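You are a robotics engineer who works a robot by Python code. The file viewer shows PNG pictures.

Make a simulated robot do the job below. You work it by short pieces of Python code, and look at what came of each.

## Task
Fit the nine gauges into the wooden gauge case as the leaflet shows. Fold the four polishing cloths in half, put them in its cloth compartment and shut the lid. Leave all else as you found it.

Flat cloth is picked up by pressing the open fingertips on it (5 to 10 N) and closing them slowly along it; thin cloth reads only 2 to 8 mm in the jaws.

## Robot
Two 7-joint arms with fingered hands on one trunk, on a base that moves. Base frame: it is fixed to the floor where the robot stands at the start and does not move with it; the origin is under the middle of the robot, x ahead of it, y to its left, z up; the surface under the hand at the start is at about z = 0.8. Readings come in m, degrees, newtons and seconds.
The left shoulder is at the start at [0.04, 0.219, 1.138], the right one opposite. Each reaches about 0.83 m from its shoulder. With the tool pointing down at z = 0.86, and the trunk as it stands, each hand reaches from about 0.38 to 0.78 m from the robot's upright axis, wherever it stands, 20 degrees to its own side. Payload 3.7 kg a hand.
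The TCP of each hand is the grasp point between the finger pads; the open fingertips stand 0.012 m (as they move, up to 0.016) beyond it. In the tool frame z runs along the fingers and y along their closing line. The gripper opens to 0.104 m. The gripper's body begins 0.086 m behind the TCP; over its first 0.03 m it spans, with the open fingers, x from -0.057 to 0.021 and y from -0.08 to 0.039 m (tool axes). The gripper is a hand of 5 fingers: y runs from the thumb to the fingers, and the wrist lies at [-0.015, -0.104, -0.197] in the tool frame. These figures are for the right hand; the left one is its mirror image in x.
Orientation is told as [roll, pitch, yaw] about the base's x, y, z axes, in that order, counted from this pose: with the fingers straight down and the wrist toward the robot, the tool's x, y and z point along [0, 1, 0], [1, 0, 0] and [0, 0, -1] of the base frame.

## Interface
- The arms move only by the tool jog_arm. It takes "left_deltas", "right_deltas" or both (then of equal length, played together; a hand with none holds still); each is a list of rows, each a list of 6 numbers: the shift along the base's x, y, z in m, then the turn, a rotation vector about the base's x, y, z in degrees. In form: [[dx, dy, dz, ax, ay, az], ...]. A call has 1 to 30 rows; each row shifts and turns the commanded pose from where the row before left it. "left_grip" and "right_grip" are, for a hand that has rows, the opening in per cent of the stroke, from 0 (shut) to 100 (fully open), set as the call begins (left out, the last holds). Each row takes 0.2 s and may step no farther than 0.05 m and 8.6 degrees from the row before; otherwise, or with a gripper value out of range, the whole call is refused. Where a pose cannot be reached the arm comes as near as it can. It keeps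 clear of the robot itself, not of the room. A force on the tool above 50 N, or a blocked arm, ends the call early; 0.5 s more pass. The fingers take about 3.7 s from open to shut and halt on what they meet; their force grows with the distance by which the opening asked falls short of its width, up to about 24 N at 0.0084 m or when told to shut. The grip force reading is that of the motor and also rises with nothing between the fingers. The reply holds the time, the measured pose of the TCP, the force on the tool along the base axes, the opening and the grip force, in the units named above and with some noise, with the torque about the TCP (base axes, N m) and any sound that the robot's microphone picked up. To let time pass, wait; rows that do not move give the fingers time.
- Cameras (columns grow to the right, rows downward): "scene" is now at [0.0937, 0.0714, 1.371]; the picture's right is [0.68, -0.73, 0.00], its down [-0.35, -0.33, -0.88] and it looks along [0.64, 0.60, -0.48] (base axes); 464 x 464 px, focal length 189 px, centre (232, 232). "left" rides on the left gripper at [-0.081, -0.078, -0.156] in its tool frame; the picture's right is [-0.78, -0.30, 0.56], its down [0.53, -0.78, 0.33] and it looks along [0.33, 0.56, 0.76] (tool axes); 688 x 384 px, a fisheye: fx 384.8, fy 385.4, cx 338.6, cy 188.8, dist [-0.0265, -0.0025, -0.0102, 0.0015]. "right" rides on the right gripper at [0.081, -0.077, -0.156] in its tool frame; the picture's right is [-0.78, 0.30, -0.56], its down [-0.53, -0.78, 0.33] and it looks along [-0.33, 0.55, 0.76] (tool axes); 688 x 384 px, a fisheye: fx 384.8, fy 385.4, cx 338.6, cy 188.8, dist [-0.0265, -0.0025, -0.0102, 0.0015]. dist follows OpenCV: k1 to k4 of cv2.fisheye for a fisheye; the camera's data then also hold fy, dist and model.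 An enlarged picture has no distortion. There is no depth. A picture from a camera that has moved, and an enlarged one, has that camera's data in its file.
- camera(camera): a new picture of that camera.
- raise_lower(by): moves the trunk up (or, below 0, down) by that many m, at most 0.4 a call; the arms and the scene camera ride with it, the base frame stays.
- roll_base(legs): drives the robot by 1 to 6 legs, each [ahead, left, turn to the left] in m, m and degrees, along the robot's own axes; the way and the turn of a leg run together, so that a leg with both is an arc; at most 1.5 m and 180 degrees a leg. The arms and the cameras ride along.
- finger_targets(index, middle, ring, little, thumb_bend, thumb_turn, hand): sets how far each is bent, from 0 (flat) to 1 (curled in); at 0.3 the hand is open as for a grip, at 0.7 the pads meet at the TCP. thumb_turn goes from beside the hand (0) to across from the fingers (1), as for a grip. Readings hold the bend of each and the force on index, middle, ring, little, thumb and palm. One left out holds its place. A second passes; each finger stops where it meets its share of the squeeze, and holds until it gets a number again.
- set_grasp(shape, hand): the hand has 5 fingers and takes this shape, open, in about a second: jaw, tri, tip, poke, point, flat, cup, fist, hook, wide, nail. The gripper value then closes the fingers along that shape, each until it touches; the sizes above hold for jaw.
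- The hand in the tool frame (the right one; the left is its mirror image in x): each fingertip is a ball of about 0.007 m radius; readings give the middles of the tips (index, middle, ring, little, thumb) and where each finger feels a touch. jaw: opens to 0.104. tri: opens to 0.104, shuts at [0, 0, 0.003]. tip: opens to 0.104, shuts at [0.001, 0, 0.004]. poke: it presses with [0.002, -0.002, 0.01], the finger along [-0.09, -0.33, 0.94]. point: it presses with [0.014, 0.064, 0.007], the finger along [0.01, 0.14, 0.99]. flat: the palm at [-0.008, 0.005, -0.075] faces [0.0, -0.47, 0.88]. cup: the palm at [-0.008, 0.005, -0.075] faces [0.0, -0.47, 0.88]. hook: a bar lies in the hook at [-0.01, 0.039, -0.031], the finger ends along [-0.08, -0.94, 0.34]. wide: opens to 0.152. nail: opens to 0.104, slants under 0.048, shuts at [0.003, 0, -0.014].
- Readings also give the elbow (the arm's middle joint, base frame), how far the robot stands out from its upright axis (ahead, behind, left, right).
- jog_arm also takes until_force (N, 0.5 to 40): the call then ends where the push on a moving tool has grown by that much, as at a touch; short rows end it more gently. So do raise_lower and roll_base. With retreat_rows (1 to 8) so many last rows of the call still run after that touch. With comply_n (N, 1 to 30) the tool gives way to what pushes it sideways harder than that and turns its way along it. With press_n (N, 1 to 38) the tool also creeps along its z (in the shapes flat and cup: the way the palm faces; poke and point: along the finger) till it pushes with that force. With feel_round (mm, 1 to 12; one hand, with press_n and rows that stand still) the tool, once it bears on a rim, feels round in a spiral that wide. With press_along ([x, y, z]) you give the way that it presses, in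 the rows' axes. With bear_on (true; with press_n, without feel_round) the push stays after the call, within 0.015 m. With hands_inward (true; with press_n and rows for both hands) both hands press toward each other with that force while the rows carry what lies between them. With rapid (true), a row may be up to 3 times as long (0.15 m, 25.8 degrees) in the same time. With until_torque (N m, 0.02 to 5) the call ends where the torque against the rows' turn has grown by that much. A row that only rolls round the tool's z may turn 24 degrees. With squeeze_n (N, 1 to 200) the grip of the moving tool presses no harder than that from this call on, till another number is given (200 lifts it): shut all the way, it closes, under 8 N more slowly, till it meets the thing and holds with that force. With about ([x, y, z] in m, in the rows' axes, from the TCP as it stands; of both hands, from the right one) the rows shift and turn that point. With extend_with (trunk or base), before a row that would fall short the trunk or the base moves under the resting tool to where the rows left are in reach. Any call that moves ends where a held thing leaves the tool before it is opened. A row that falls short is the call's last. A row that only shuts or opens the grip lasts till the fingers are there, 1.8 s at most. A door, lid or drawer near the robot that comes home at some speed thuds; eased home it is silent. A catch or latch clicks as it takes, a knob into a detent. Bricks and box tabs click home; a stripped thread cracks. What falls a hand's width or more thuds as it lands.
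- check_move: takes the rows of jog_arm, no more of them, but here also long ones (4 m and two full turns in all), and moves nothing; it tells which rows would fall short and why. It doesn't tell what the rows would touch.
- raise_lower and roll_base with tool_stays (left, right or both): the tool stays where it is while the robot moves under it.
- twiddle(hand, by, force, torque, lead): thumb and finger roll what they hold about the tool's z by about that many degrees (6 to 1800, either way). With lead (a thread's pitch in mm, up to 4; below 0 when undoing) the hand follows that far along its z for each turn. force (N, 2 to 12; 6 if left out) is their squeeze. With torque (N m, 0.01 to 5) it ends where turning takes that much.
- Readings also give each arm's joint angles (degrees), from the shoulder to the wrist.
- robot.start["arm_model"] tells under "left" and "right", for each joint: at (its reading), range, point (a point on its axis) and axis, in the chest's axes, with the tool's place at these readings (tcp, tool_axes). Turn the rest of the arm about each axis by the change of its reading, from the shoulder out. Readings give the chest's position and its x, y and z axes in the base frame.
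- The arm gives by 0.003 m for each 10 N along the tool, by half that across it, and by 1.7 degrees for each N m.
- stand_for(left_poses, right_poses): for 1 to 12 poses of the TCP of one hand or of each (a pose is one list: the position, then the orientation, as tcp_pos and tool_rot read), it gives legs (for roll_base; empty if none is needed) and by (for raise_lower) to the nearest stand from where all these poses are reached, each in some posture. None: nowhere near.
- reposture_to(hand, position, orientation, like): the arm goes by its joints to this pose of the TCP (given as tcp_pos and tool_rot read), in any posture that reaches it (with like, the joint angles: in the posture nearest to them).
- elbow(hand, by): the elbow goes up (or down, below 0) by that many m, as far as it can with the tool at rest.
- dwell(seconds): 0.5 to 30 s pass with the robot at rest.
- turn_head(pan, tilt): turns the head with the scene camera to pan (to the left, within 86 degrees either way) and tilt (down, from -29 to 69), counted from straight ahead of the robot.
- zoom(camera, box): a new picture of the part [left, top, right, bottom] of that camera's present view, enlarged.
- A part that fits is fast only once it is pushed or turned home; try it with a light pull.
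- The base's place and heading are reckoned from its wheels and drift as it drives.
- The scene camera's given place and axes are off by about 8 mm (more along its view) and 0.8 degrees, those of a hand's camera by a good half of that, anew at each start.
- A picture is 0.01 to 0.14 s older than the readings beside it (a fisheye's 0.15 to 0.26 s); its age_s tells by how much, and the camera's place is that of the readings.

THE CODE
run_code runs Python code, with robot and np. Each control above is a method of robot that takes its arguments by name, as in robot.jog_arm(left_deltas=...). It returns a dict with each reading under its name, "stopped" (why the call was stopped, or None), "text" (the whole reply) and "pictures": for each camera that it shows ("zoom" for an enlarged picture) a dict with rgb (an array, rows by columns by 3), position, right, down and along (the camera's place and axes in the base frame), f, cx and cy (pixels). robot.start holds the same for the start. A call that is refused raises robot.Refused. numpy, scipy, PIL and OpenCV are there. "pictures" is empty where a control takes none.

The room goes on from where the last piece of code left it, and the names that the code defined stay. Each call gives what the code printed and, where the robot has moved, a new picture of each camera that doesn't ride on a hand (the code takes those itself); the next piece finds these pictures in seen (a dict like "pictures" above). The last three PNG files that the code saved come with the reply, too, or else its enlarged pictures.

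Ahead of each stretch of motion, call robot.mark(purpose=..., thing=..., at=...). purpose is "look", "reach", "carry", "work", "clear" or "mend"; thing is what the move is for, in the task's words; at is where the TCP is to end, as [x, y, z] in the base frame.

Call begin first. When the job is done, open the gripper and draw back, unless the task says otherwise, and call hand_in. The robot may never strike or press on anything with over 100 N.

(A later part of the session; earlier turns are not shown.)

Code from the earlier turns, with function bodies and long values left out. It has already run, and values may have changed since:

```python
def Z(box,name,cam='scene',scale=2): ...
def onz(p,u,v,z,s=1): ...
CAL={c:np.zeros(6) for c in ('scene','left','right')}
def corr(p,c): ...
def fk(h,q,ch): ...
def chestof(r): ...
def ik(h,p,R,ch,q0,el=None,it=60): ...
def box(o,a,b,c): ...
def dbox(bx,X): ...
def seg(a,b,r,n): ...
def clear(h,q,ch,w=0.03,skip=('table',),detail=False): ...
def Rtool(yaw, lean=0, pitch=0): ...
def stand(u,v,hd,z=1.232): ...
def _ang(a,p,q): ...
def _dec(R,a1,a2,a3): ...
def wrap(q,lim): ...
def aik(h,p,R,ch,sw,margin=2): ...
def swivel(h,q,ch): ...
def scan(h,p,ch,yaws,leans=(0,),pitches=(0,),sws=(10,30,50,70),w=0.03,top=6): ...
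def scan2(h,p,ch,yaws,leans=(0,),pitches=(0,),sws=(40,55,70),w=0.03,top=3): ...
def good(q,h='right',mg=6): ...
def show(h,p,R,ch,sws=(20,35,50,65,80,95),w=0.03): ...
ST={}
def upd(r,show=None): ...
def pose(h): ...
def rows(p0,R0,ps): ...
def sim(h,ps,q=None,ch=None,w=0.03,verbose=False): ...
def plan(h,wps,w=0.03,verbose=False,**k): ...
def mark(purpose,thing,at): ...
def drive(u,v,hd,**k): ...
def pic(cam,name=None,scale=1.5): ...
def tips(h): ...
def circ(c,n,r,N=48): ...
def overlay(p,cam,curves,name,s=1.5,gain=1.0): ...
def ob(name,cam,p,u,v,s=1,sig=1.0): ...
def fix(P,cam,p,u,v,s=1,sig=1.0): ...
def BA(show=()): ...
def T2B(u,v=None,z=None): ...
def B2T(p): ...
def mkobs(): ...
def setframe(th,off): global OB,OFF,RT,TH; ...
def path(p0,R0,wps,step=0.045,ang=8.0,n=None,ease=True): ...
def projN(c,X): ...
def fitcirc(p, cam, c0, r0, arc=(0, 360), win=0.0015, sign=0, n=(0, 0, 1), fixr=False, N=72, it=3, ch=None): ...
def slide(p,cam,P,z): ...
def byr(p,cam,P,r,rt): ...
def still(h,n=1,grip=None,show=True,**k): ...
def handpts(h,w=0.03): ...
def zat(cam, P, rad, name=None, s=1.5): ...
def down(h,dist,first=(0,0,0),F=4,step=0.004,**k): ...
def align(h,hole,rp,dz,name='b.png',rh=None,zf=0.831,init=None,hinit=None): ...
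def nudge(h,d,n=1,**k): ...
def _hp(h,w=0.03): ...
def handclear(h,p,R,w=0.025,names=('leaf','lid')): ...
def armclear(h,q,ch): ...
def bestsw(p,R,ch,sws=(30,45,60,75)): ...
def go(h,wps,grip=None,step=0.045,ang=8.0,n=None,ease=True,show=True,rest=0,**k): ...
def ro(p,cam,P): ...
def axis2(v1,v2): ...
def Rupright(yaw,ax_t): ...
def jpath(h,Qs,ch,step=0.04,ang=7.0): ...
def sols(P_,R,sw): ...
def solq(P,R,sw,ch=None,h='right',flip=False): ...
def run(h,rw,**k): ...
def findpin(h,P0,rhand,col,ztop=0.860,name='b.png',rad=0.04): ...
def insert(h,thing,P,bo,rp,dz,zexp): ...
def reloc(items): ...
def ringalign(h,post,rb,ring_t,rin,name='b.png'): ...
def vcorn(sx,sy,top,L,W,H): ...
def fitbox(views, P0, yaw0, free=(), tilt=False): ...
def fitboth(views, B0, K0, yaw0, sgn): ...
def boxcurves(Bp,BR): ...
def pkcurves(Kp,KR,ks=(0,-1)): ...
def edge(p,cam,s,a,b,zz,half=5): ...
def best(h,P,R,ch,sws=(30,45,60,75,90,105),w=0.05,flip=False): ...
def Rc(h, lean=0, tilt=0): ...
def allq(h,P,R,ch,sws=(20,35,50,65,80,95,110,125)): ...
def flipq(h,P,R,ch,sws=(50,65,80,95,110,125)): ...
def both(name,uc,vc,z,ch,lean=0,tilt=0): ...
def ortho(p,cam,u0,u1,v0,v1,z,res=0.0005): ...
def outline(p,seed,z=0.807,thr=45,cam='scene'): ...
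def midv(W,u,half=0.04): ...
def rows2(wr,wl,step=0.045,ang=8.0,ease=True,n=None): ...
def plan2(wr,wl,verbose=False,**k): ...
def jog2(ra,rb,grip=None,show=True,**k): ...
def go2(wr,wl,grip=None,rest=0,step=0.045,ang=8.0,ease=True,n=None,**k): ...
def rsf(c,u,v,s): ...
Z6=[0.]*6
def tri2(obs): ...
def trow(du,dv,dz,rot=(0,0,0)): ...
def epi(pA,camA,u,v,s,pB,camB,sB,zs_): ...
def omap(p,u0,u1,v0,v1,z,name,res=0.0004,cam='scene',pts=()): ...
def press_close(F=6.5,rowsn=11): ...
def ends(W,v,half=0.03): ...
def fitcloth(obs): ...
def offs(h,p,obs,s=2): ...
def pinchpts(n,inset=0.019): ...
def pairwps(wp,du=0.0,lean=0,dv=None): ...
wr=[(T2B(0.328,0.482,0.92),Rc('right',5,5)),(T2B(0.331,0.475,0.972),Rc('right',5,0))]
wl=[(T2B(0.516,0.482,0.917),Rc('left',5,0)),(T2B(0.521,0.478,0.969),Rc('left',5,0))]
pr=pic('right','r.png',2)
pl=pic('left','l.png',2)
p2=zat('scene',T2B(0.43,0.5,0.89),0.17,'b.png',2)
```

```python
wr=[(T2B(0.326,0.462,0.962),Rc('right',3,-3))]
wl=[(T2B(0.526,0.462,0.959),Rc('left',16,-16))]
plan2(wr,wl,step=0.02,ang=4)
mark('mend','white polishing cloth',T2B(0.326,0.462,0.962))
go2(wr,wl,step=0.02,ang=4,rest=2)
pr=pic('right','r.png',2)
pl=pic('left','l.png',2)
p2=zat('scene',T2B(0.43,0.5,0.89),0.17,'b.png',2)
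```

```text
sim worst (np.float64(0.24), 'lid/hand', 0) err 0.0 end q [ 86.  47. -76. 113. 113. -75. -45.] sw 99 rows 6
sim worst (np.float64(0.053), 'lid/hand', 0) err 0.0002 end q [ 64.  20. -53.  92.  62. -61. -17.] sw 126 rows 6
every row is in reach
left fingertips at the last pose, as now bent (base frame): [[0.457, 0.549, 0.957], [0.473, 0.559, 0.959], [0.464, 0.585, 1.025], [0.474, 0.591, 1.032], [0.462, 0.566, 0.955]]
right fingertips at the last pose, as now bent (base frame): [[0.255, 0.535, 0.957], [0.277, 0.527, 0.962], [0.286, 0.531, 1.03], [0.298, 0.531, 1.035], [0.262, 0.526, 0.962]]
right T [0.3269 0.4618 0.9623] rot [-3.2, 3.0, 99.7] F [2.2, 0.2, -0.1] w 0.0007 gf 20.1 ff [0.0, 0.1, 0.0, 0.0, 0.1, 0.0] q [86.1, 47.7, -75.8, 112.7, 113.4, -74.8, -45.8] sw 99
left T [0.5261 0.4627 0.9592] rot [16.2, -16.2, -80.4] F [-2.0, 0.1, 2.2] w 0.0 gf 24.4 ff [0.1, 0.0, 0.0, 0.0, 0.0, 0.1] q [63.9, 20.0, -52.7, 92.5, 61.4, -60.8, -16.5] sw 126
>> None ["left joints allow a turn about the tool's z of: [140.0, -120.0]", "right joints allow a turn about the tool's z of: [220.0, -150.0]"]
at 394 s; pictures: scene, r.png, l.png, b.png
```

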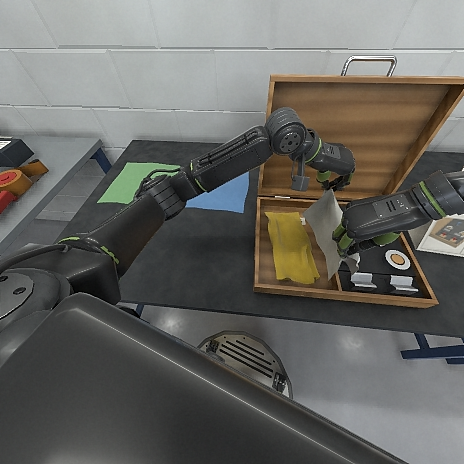

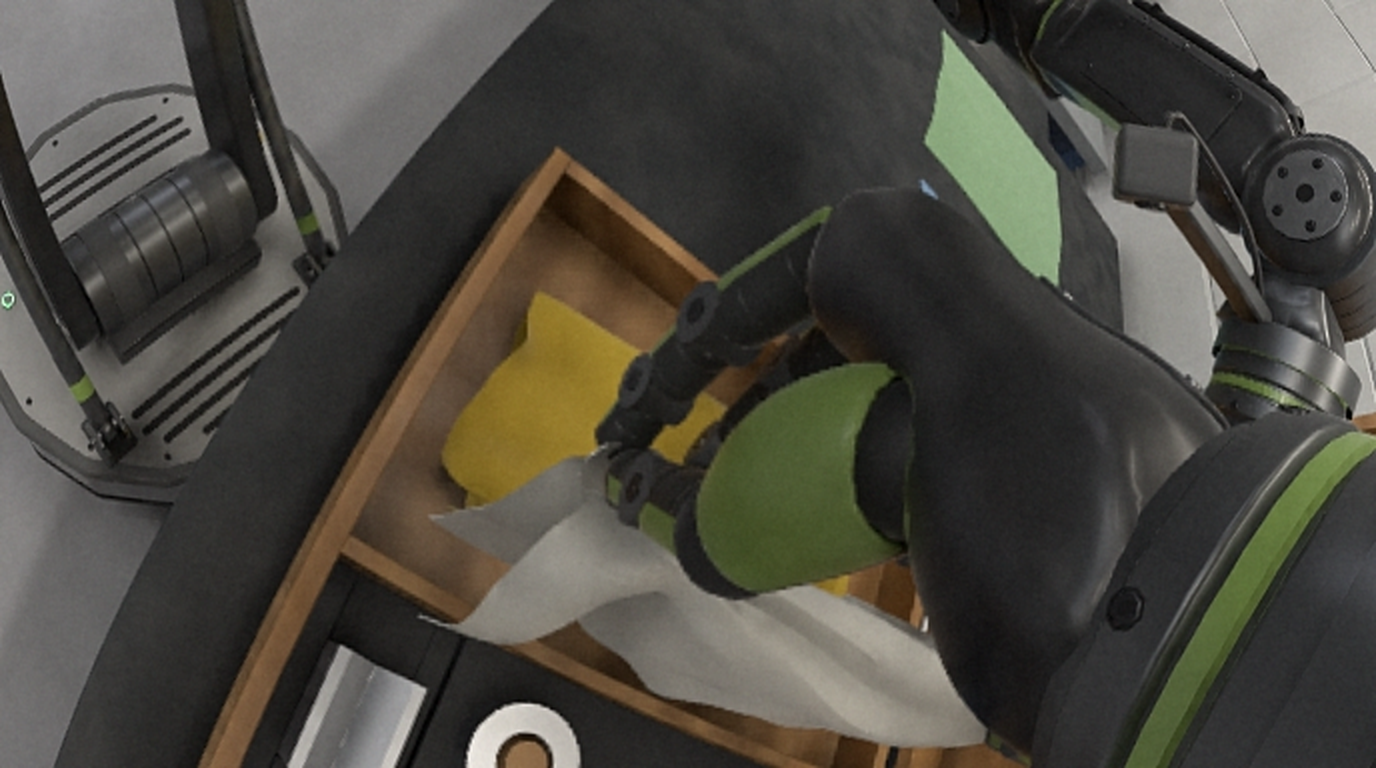

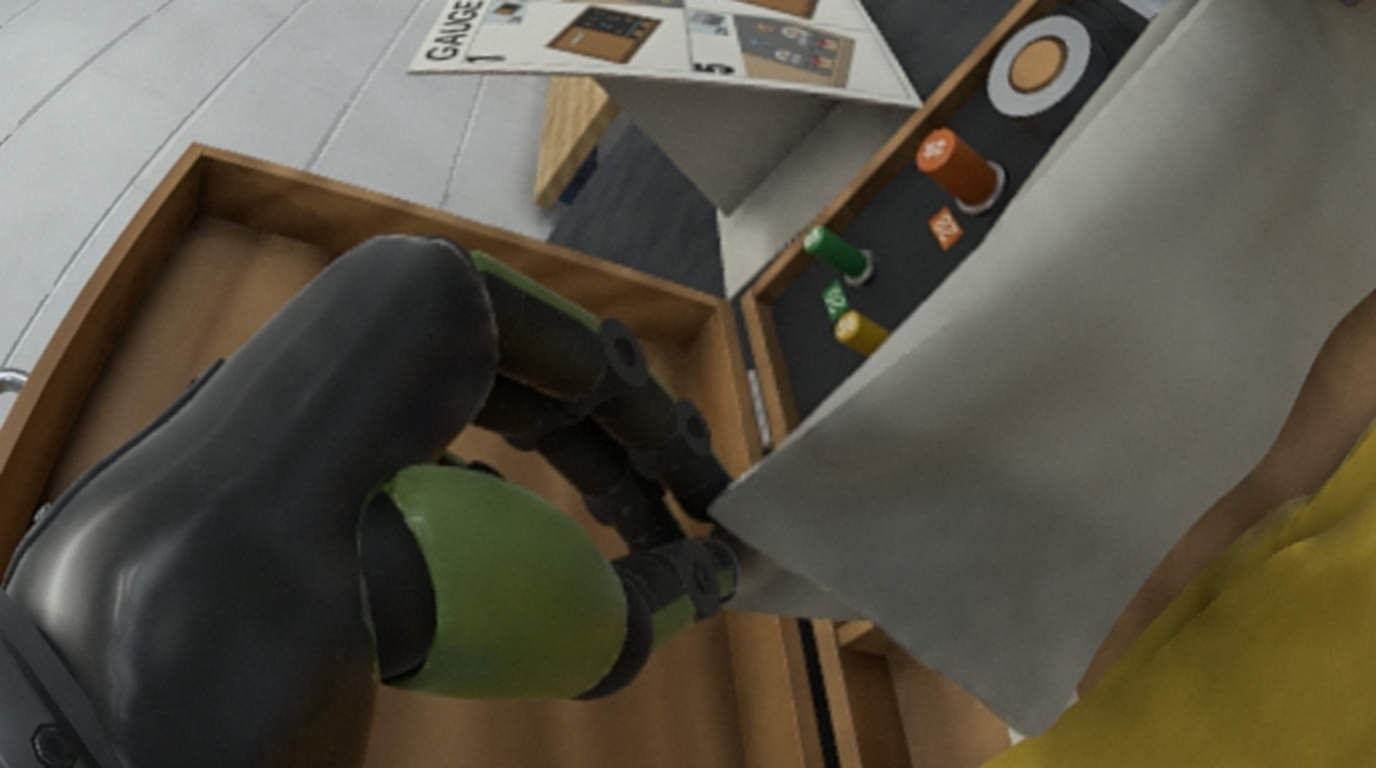

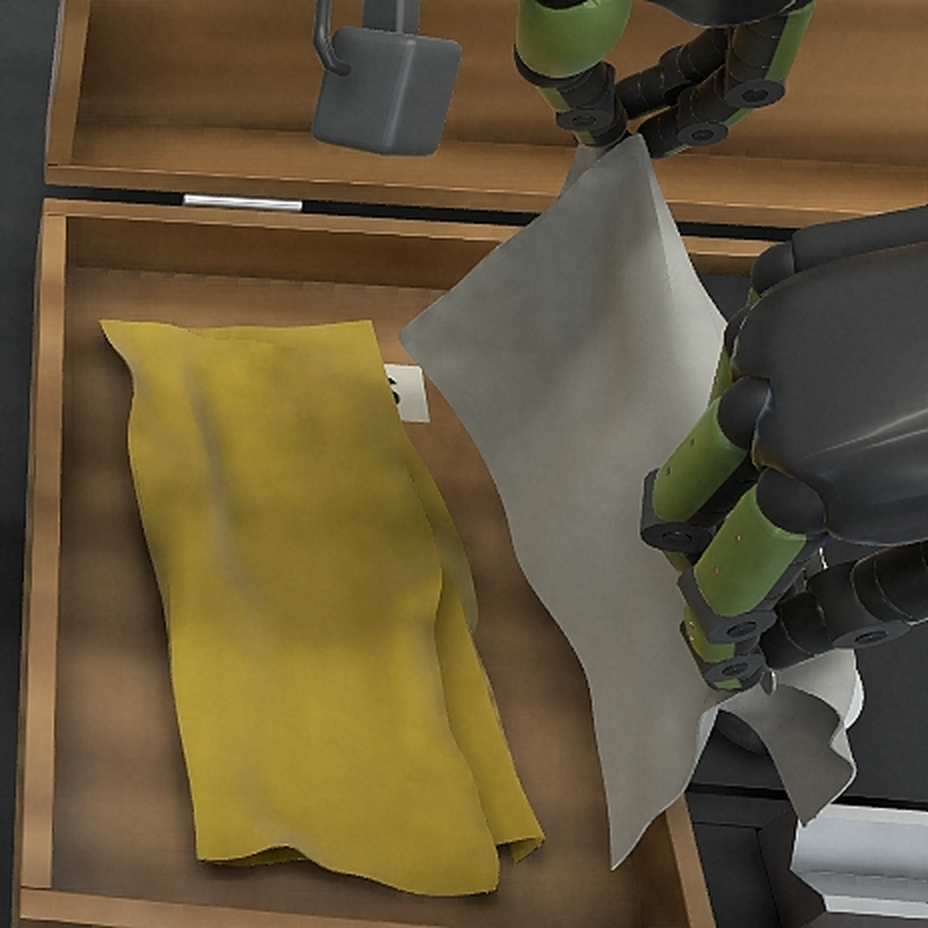

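```python
wr=[(T2B(0.332,0.464,0.938),Rc('right',3,-4)),(T2B(0.331,0.515,0.924),Rc('right',3,-9)),(T2B(0.329,0.556,0.895),Rc('right',3,-14))]
wl=[(T2B(0.529,0.462,0.933),Rc('left',16,-18)),(T2B(0.528,0.515,0.919),Rc('left',16,-24)),(T2B(0.526,0.556,0.89),Rc('left',16,-29))]
plan2(wr,wl,step=0.018,ang=4)
mark('mend','white polishing cloth',T2B(0.329,0.556,0.895))
go2(wr,wl,step=0.018,ang=4)
pr=pic('right','r.png',2)
pl=pic('left','l.png',2)
p2=zat('scene',T2B(0.43,0.52,0.85),0.17,'b.png',2)
```

```text
sim worst (np.float64(0.227), 'lid/hand', 8) err 0.0001 end q [ 86.  28. -87. 114.  94. -70. -24.] sw 94 rows 9
sim worst (np.float64(0.046), 'lid/hand', 8) err 0.0002 end q [ 42.  39. -45. 103.  75. -40. -34.] sw 123 rows 9
every row is in reach
left fingertips at the last pose, as now bent (base frame): [[0.442, 0.641, 0.89], [0.457, 0.651, 0.89], [0.446, 0.691, 0.949], [0.456, 0.698, 0.955], [0.447, 0.657, 0.884]]
right fingertips at the last pose, as now bent (base frame): [[0.242, 0.627, 0.889], [0.264, 0.621, 0.895], [0.271, 0.637, 0.961], [0.283, 0.638, 0.966], [0.249, 0.619, 0.895]]
right T [0.3282 0.5562 0.8951] rot [-2.9, 13.8, 99.3] F [1.2, -0.2, -0.2] w 0.0007 gf 19.9 ff [0.0, 0.0, 0.1, 0.0, 0.1, 0.1] q [86.9, 28.6, -86.8, 115.0, 94.9, -70.3, -24.5] sw 93
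left T [0.5263 0.5559 0.8893] rot [15.9, -29.1, -80.3] F [-1.5, 0.2, 2.5] w 0.0 gf 24.2 ff [0.0, 0.0, 0.1, 0.0, 0.1, 0.0] q [43.8, 38.9, -46.5, 103.5, 74.1, -39.7, -32.1] sw 123
>> None ["left joints allow a turn about the tool's z of: [180.0, -110.0]", "right joints allow a turn about the tool's z of: [170.0, -170.0]"]
at 397 s; pictures: scene, r.png, l.png, b.png
```

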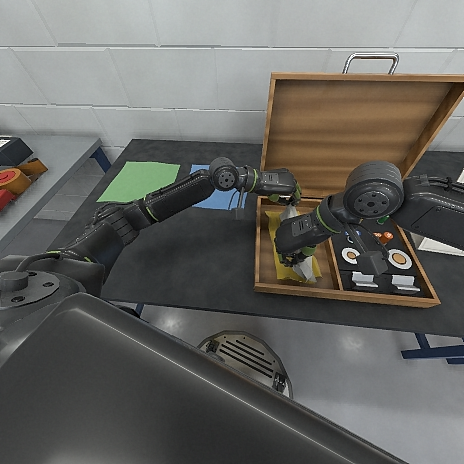

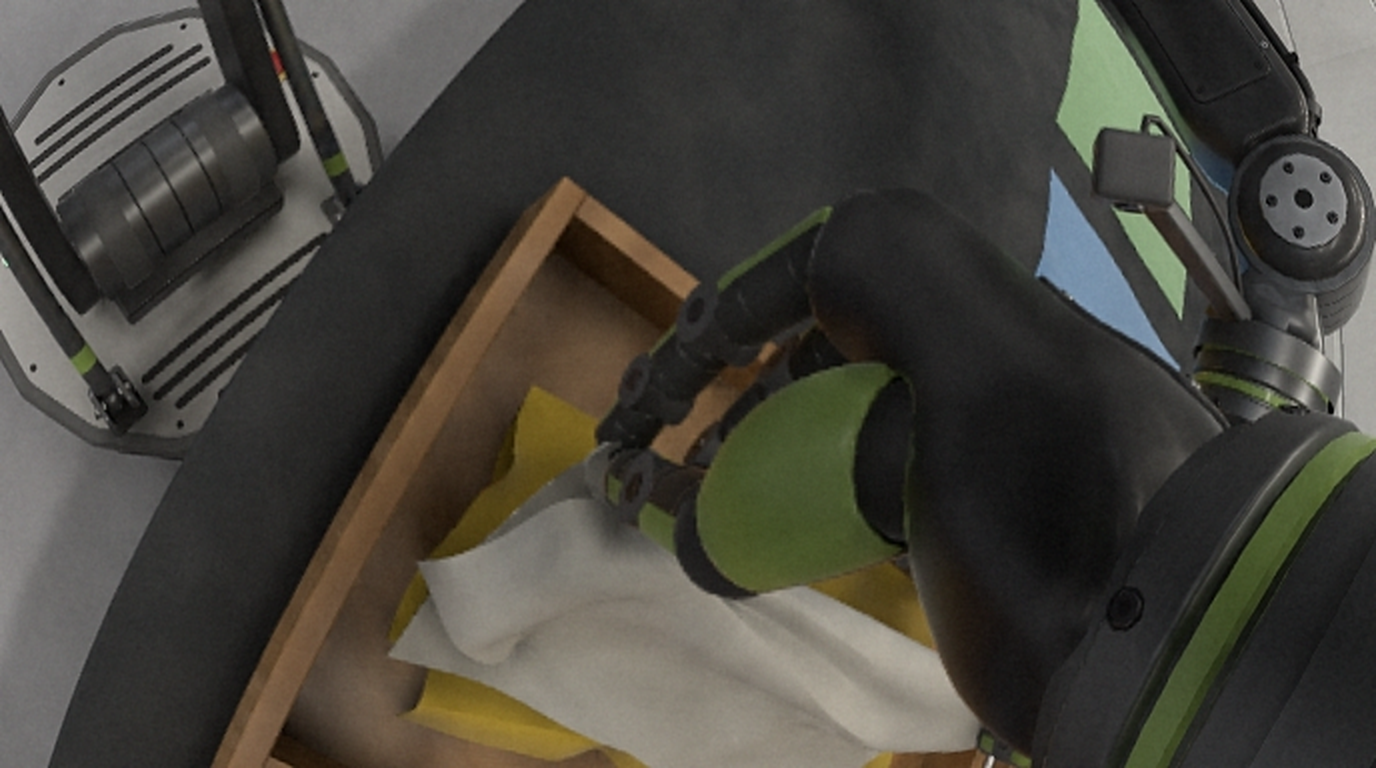

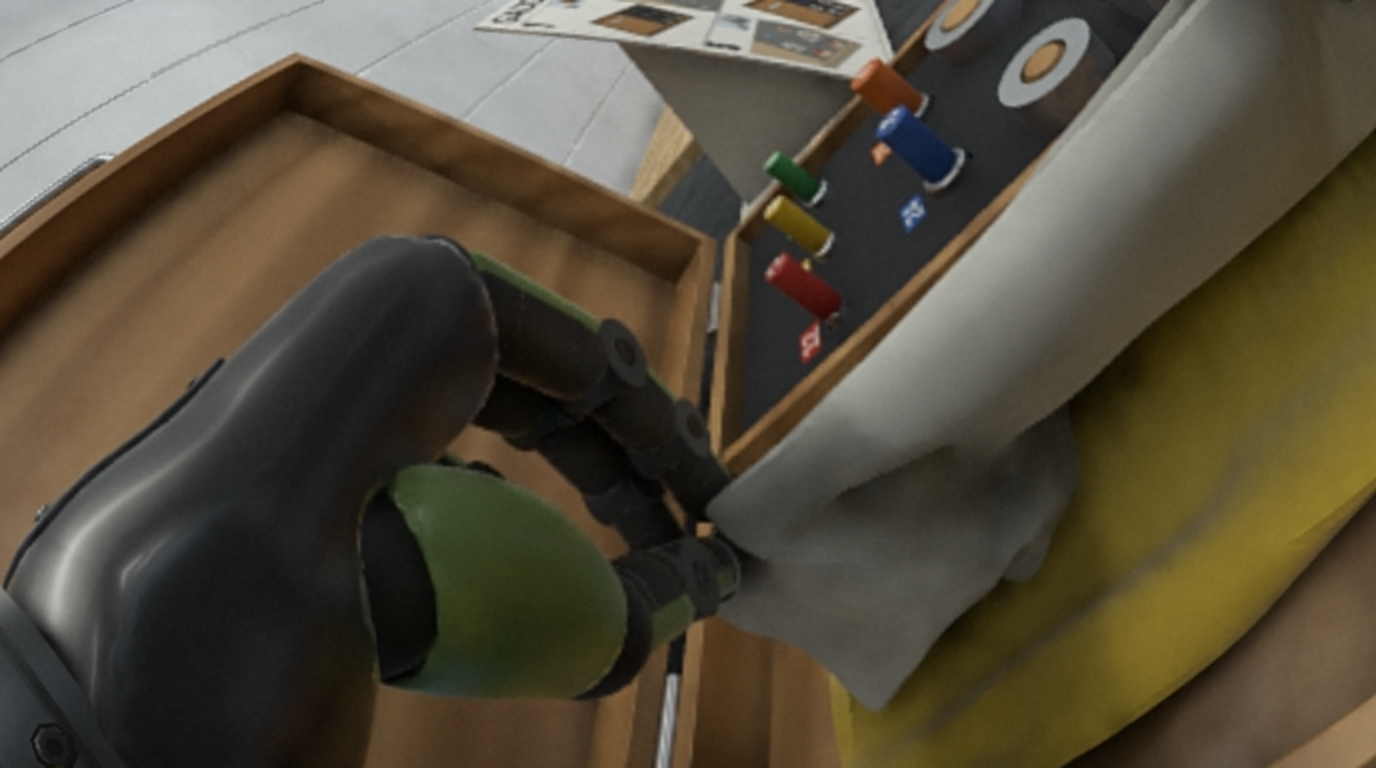

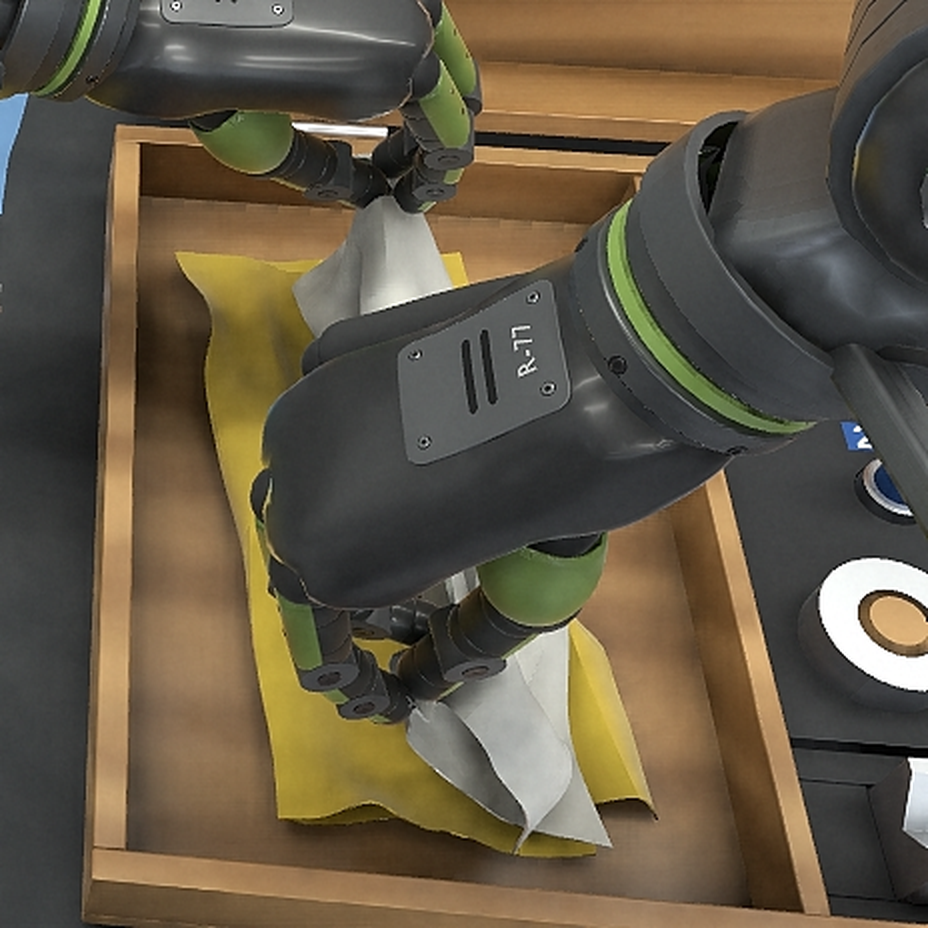

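```python
c=corr(pl,CAL['left'])
for n,a in [('vertex',(878,708)),('corner',(1030,578)),('hem',(1080,470)),('hem2',(1068,405)),('edge',(945,630))]:
    print(n,[B2T(onz(c,*a,z,2)).round(3).tolist() for z in (0.822,0.835)])
print('vertex',tri2([(p2,'scene',295,288,2),(pl,'left',878,708,2)]))
c=corr(p2,CAL['scene'])
for n,a in [('lowNear',(610,847)),('topNear',(517,852))]:
    print(n,[B2T(onz(c,*a,z,2)).round(3).tolist() for z in (0.822,0.835)])
print('lowNear',tri2([(p2,'scene',610,847,2),(pr,'right',389,655,2)]),'topNear',tri2([(p2,'scene',517,852,2),(pr,'right',418,563,2)]))
p3=Z((350,180,554,384),'c.png','left',2)
p1=Z((190,200,500,384),'a.png','right',2)
```

```text
vertex [[0.526, 0.578, 0.822], [0.515, 0.587, 0.835]]
corner [[0.476, 0.566, 0.822], [0.47, 0.576, 0.835]]
hem [[0.454, 0.546, 0.822], [0.45, 0.559, 0.835]]
hem2 [[0.451, 0.525, 0.822], [0.447, 0.539, 0.835]]
edge [[0.502, 0.566, 0.822], [0.494, 0.576, 0.835]]
vertex (array([0.5428, 0.5649, 0.8044]), np.float64(8.5))
lowNear [[0.31, 0.482, 0.822], [0.305, 0.487, 0.835]]
topNear [[0.306, 0.511, 0.822], [0.3, 0.515, 0.835]]
lowNear (array([0.3123, 0.479 , 0.8153]), np.float64(1.4)) topNear (array([0.3047, 0.5113, 0.8235]), np.float64(1.5))
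at 397 s; pictures: c.png, a.png
```

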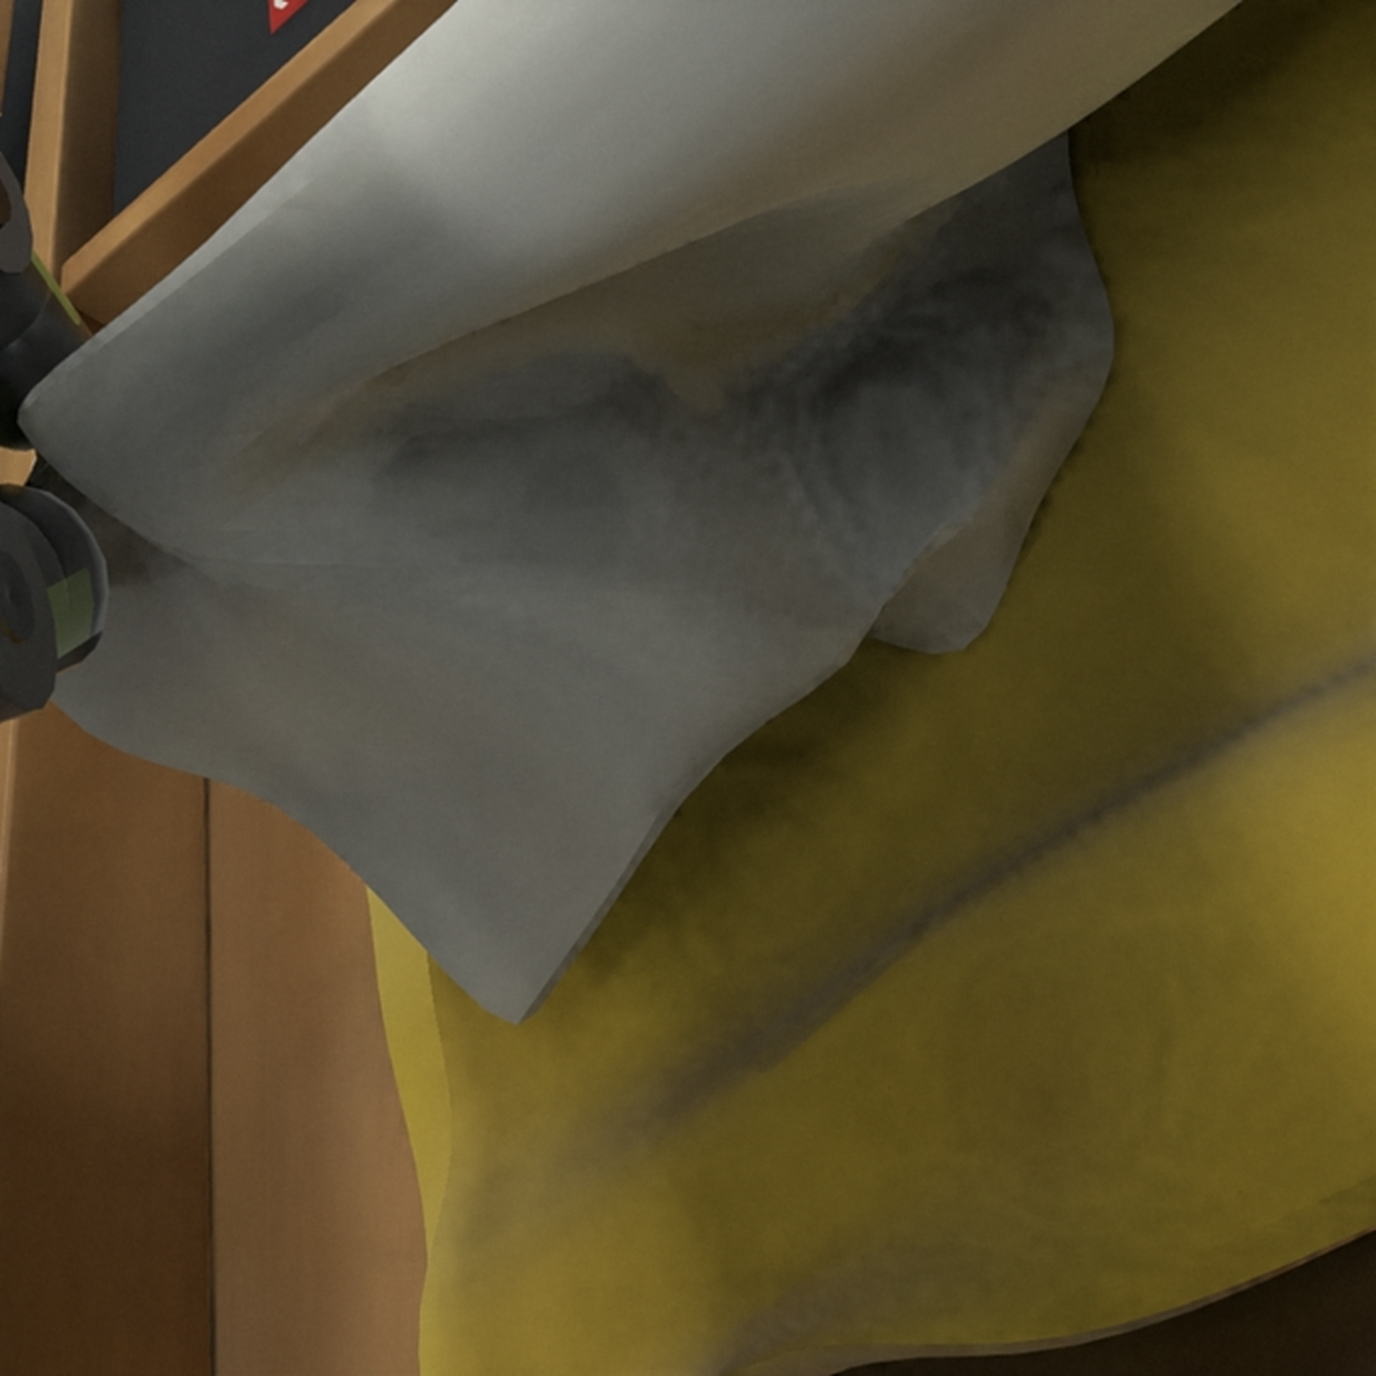

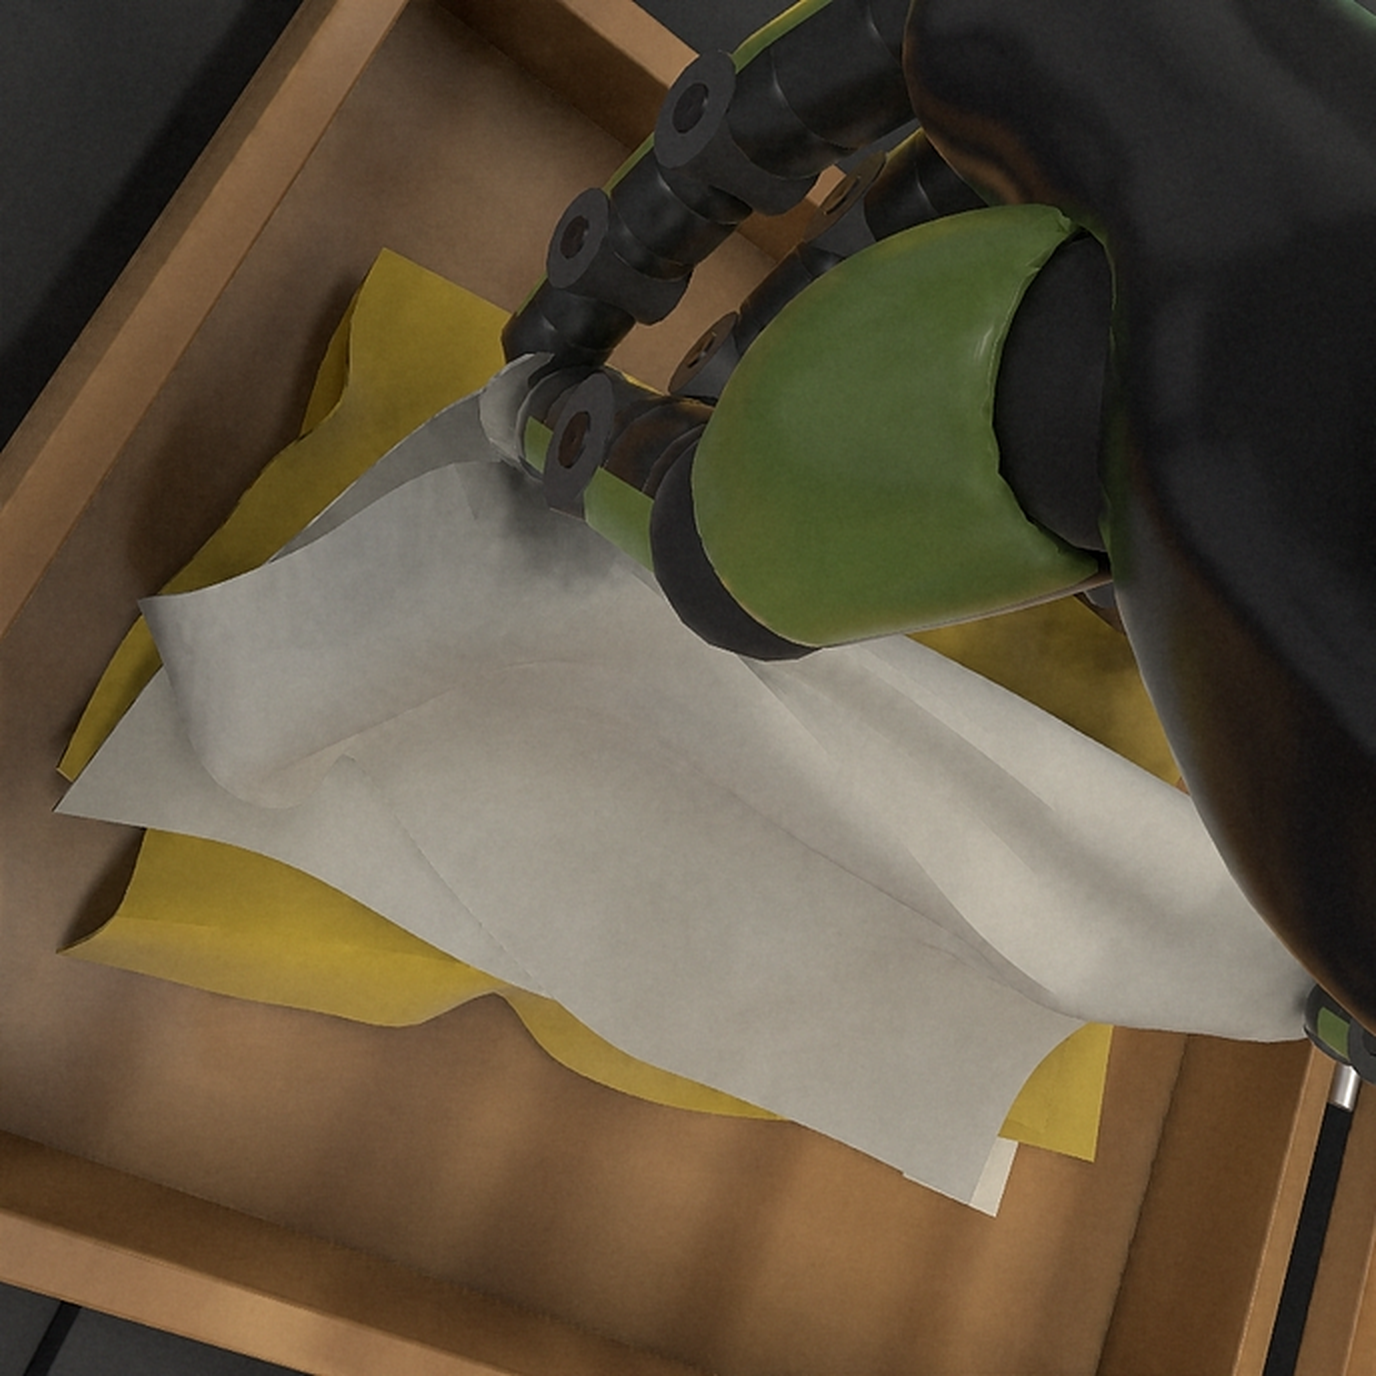

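```python
wr=[(T2B(0.328,0.574,0.872),Rc('right',3,-14)),(T2B(0.327,0.582,0.853),Rc('right',3,-14))]
wl=[(T2B(0.526,0.576,0.868),Rc('left',12,-20)),(T2B(0.525,0.586,0.853),Rc('left',8,-12))]
plan2(wr,wl,step=0.016,ang=5)
mark('mend','white polishing cloth',T2B(0.327,0.582,0.853))
go2(wr,wl,step=0.016,ang=5)
jog2([Z6]*4,[Z6]*4,grip=27)
wr=[(T2B(0.326,0.575,0.885),Rc('right',3,-8)),(T2B(0.323,0.54,0.89),Rc('right',3,0))]
wl=[(T2B(0.523,0.58,0.885),Rc('left',6,-6)),(T2B(0.515,0.52,0.89),Rc('left',5,0))]
mark('mend','white polishing cloth',T2B(0.323,0.54,0.89))
go2(wr,wl,step=0.025,ang=5,rest=1)
pr=pic('right','r.png',2)
pl=pic('left','l.png',2)
p2=zat('scene',T2B(0.43,0.52,0.85),0.17,'b.png',2)
```

```text
sim worst (np.float64(0.217), 'table/arm', 4) err 0.0001 end q [ 83.  24. -91. 113.  88. -67. -21.] sw 93 rows 5
sim worst (np.float64(0.033), 'lid/hand', 4) err 0.0002 end q [ 52.  38. -52.  97.  78. -57. -31.] sw 119 rows 5
every row is in reach
left fingertips at the last pose, as now bent (base frame): [[0.435, 0.671, 0.852], [0.451, 0.679, 0.852], [0.453, 0.703, 0.92], [0.464, 0.708, 0.925], [0.44, 0.688, 0.849]]
right fingertips at the last pose, as now bent (base frame): [[0.236, 0.652, 0.847], [0.258, 0.646, 0.853], [0.265, 0.662, 0.919], [0.277, 0.663, 0.924], [0.243, 0.644, 0.853]]
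right T [0.3275 0.582  0.8531] rot [-3.2, 14.1, 99.8] F [1.3, 0.4, 0.1] w 0.0007 gf 20.0 ff [0.0, 0.1, 0.0, 0.0, 0.0, 0.0] q [82.7, 24.1, -90.5, 113.7, 87.8, -67.0, -21.8] sw 93
left T [0.5253 0.5865 0.8535] rot [8.1, -12.0, -80.6] F [-1.3, -0.4, 1.9] w 0.0 gf 23.7 ff [0.1, 0.0, 0.1, 0.0, 0.1, 0.1] q [51.8, 38.0, -51.9, 97.2, 77.4, -56.9, -30.8] sw 119
>> None ["left joints allow a turn about the tool's z of: [150.0, -110.0]", "right joints allow a turn about the tool's z of: [160.0, -170.0]"]
right T [0.327  0.5818 0.8535] rot [-3.2, 14.1, 99.8] F [-0.3, -0.2, 0.1] w 0.029 gf 0.1 ff [0.1, 0.0, 0.0, 0.1, 0.0, 0.1] q [82.7, 24.2, -90.5, 113.9, 87.7, -67.0, -21.6] sw 93
left T [0.5254 0.5862 0.8536] rot [8.1, -12.0, -80.6] F [0.1, 0.0, 1.8] w 0.0281 gf 0.0 ff [0.1, 0.1, 0.0, 0.0, 0.0, 0.1] q [51.8, 38.0, -51.9, 97.2, 77.4, -56.9, -30.8] sw 119
>> None ["left joints allow a turn about the tool's z of: [150.0, -110.0]", "right joints allow a turn about the tool's z of: [160.0, -170.0]"]
right T [0.3226 0.5395 0.8896] rot [-3.0, 0.1, 99.4] F [-0.1, -0.2, 0.4] w 0.029 gf 0.1 ff [0.0, 0.0, 0.0, 0.0, 0.1, 0.0] q [78.6, 39.6, -82.1, 116.5, 101.2, -62.3, -37.5] sw 98
left T [0.5145 0.5189 0.8902] rot [4.9, 0.1, -80.1] F [0.2, -0.4, 1.9] w 0.0281 gf 0.0 ff [0.0, 0.1, 0.0, 0.0, 0.0, 0.0] q [65.9, 22.6, -58.6, 86.7, 72.0, -71.9, -18.8] sw 120
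>> None ["left joints allow a turn about the tool's z of: [80.0, -100.0]", "right joints allow a turn about the tool's z of: [170.0, -160.0]"]
at 402 s; pictures: scene, r.png, l.png, b.png
```

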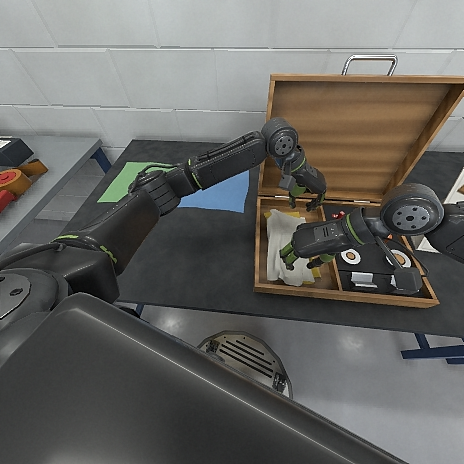

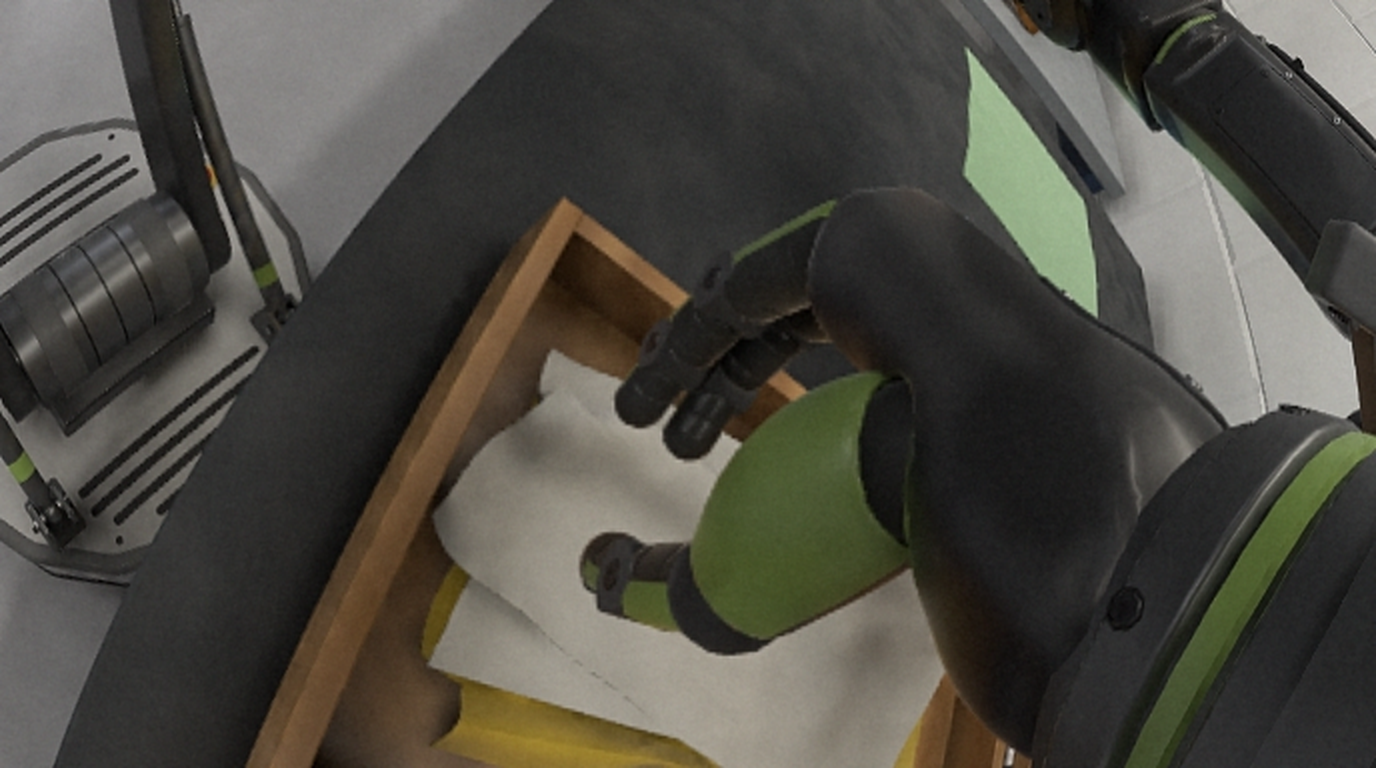

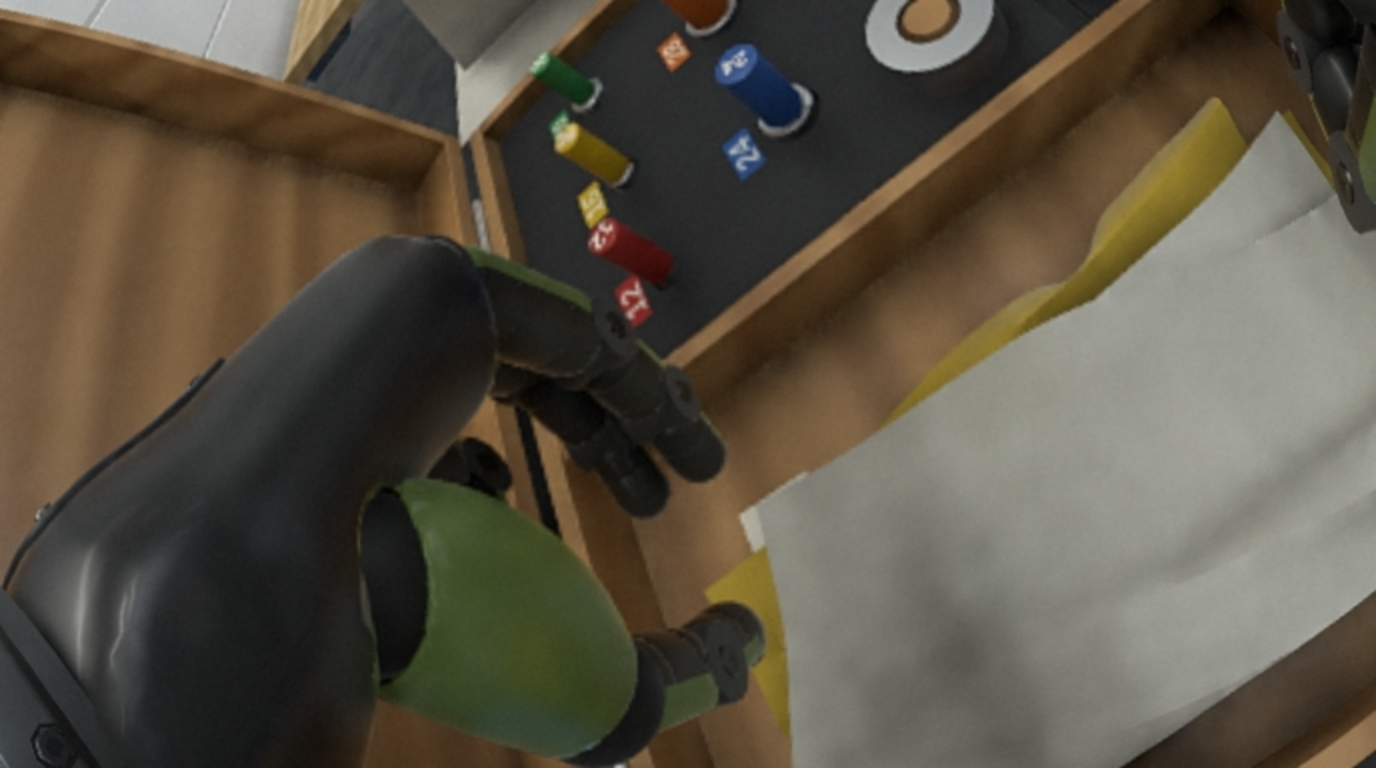

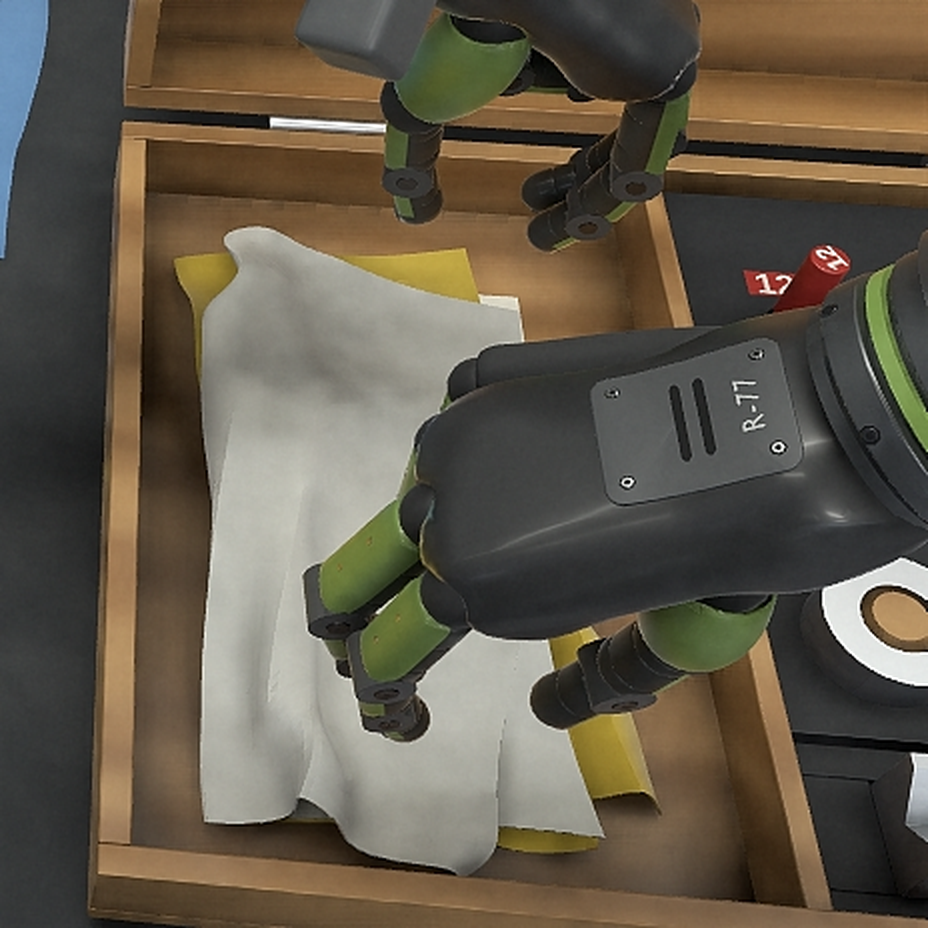

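```python
print('topNear',tri2([(p2,'scene',468,877,2),(pr,'right',435,517,2)]))
print('lowNear',tri2([(p2,'scene',605,837,2),(pr,'right',427,664,2)]))
c=corr(pl,CAL['left'])
for n,a,z in [('topfar',(756,507),0.816),('edge',(785,620),0.82),('edge2',(792,760),0.825),('hem',(880,432),0.817),('label',(740,514),0.813)]:
    print('L',n,B2T(onz(c,*a,z,2)).round(4))
c=corr(pr,CAL['right'])
for n,a,z in [('corner',(435,517),0.826),('hem',(470,578),0.825),('hem2',(540,628),0.823),('edge',(490,440),0.828),('edge2',(555,392),0.835),('fold',(552,350),0.825)]:
    print('R',n,B2T(onz(c,*a,z,2)).round(4))
omap(p2,0.26,0.60,0.42,0.66,0.824,'m.png')
p1=Z((195,160,385,350),'a.png','right',2)
```

```text
topNear (array([0.296 , 0.5269, 0.8172]), np.float64(0.8))
lowNear (array([0.3121, 0.4834, 0.8197]), np.float64(0.5))
L topfar [0.5293 0.4908 0.816 ]
L edge [0.5323 0.5312 0.82  ]
L edge2 [0.5443 0.5737 0.825 ]
L hem [0.4797 0.493  0.817 ]
L label [0.5374 0.4885 0.813 ]
R corner [0.2936 0.524  0.826 ]
R hem [0.312 0.513 0.825]
R hem2 [0.3407 0.51   0.823 ]
R edge [0.2983 0.555  0.828 ]
R edge2 [0.309  0.5791 0.835 ]
R fold [0.3046 0.5984 0.825 ]
at 402 s; pictures: m.png, a.png
```

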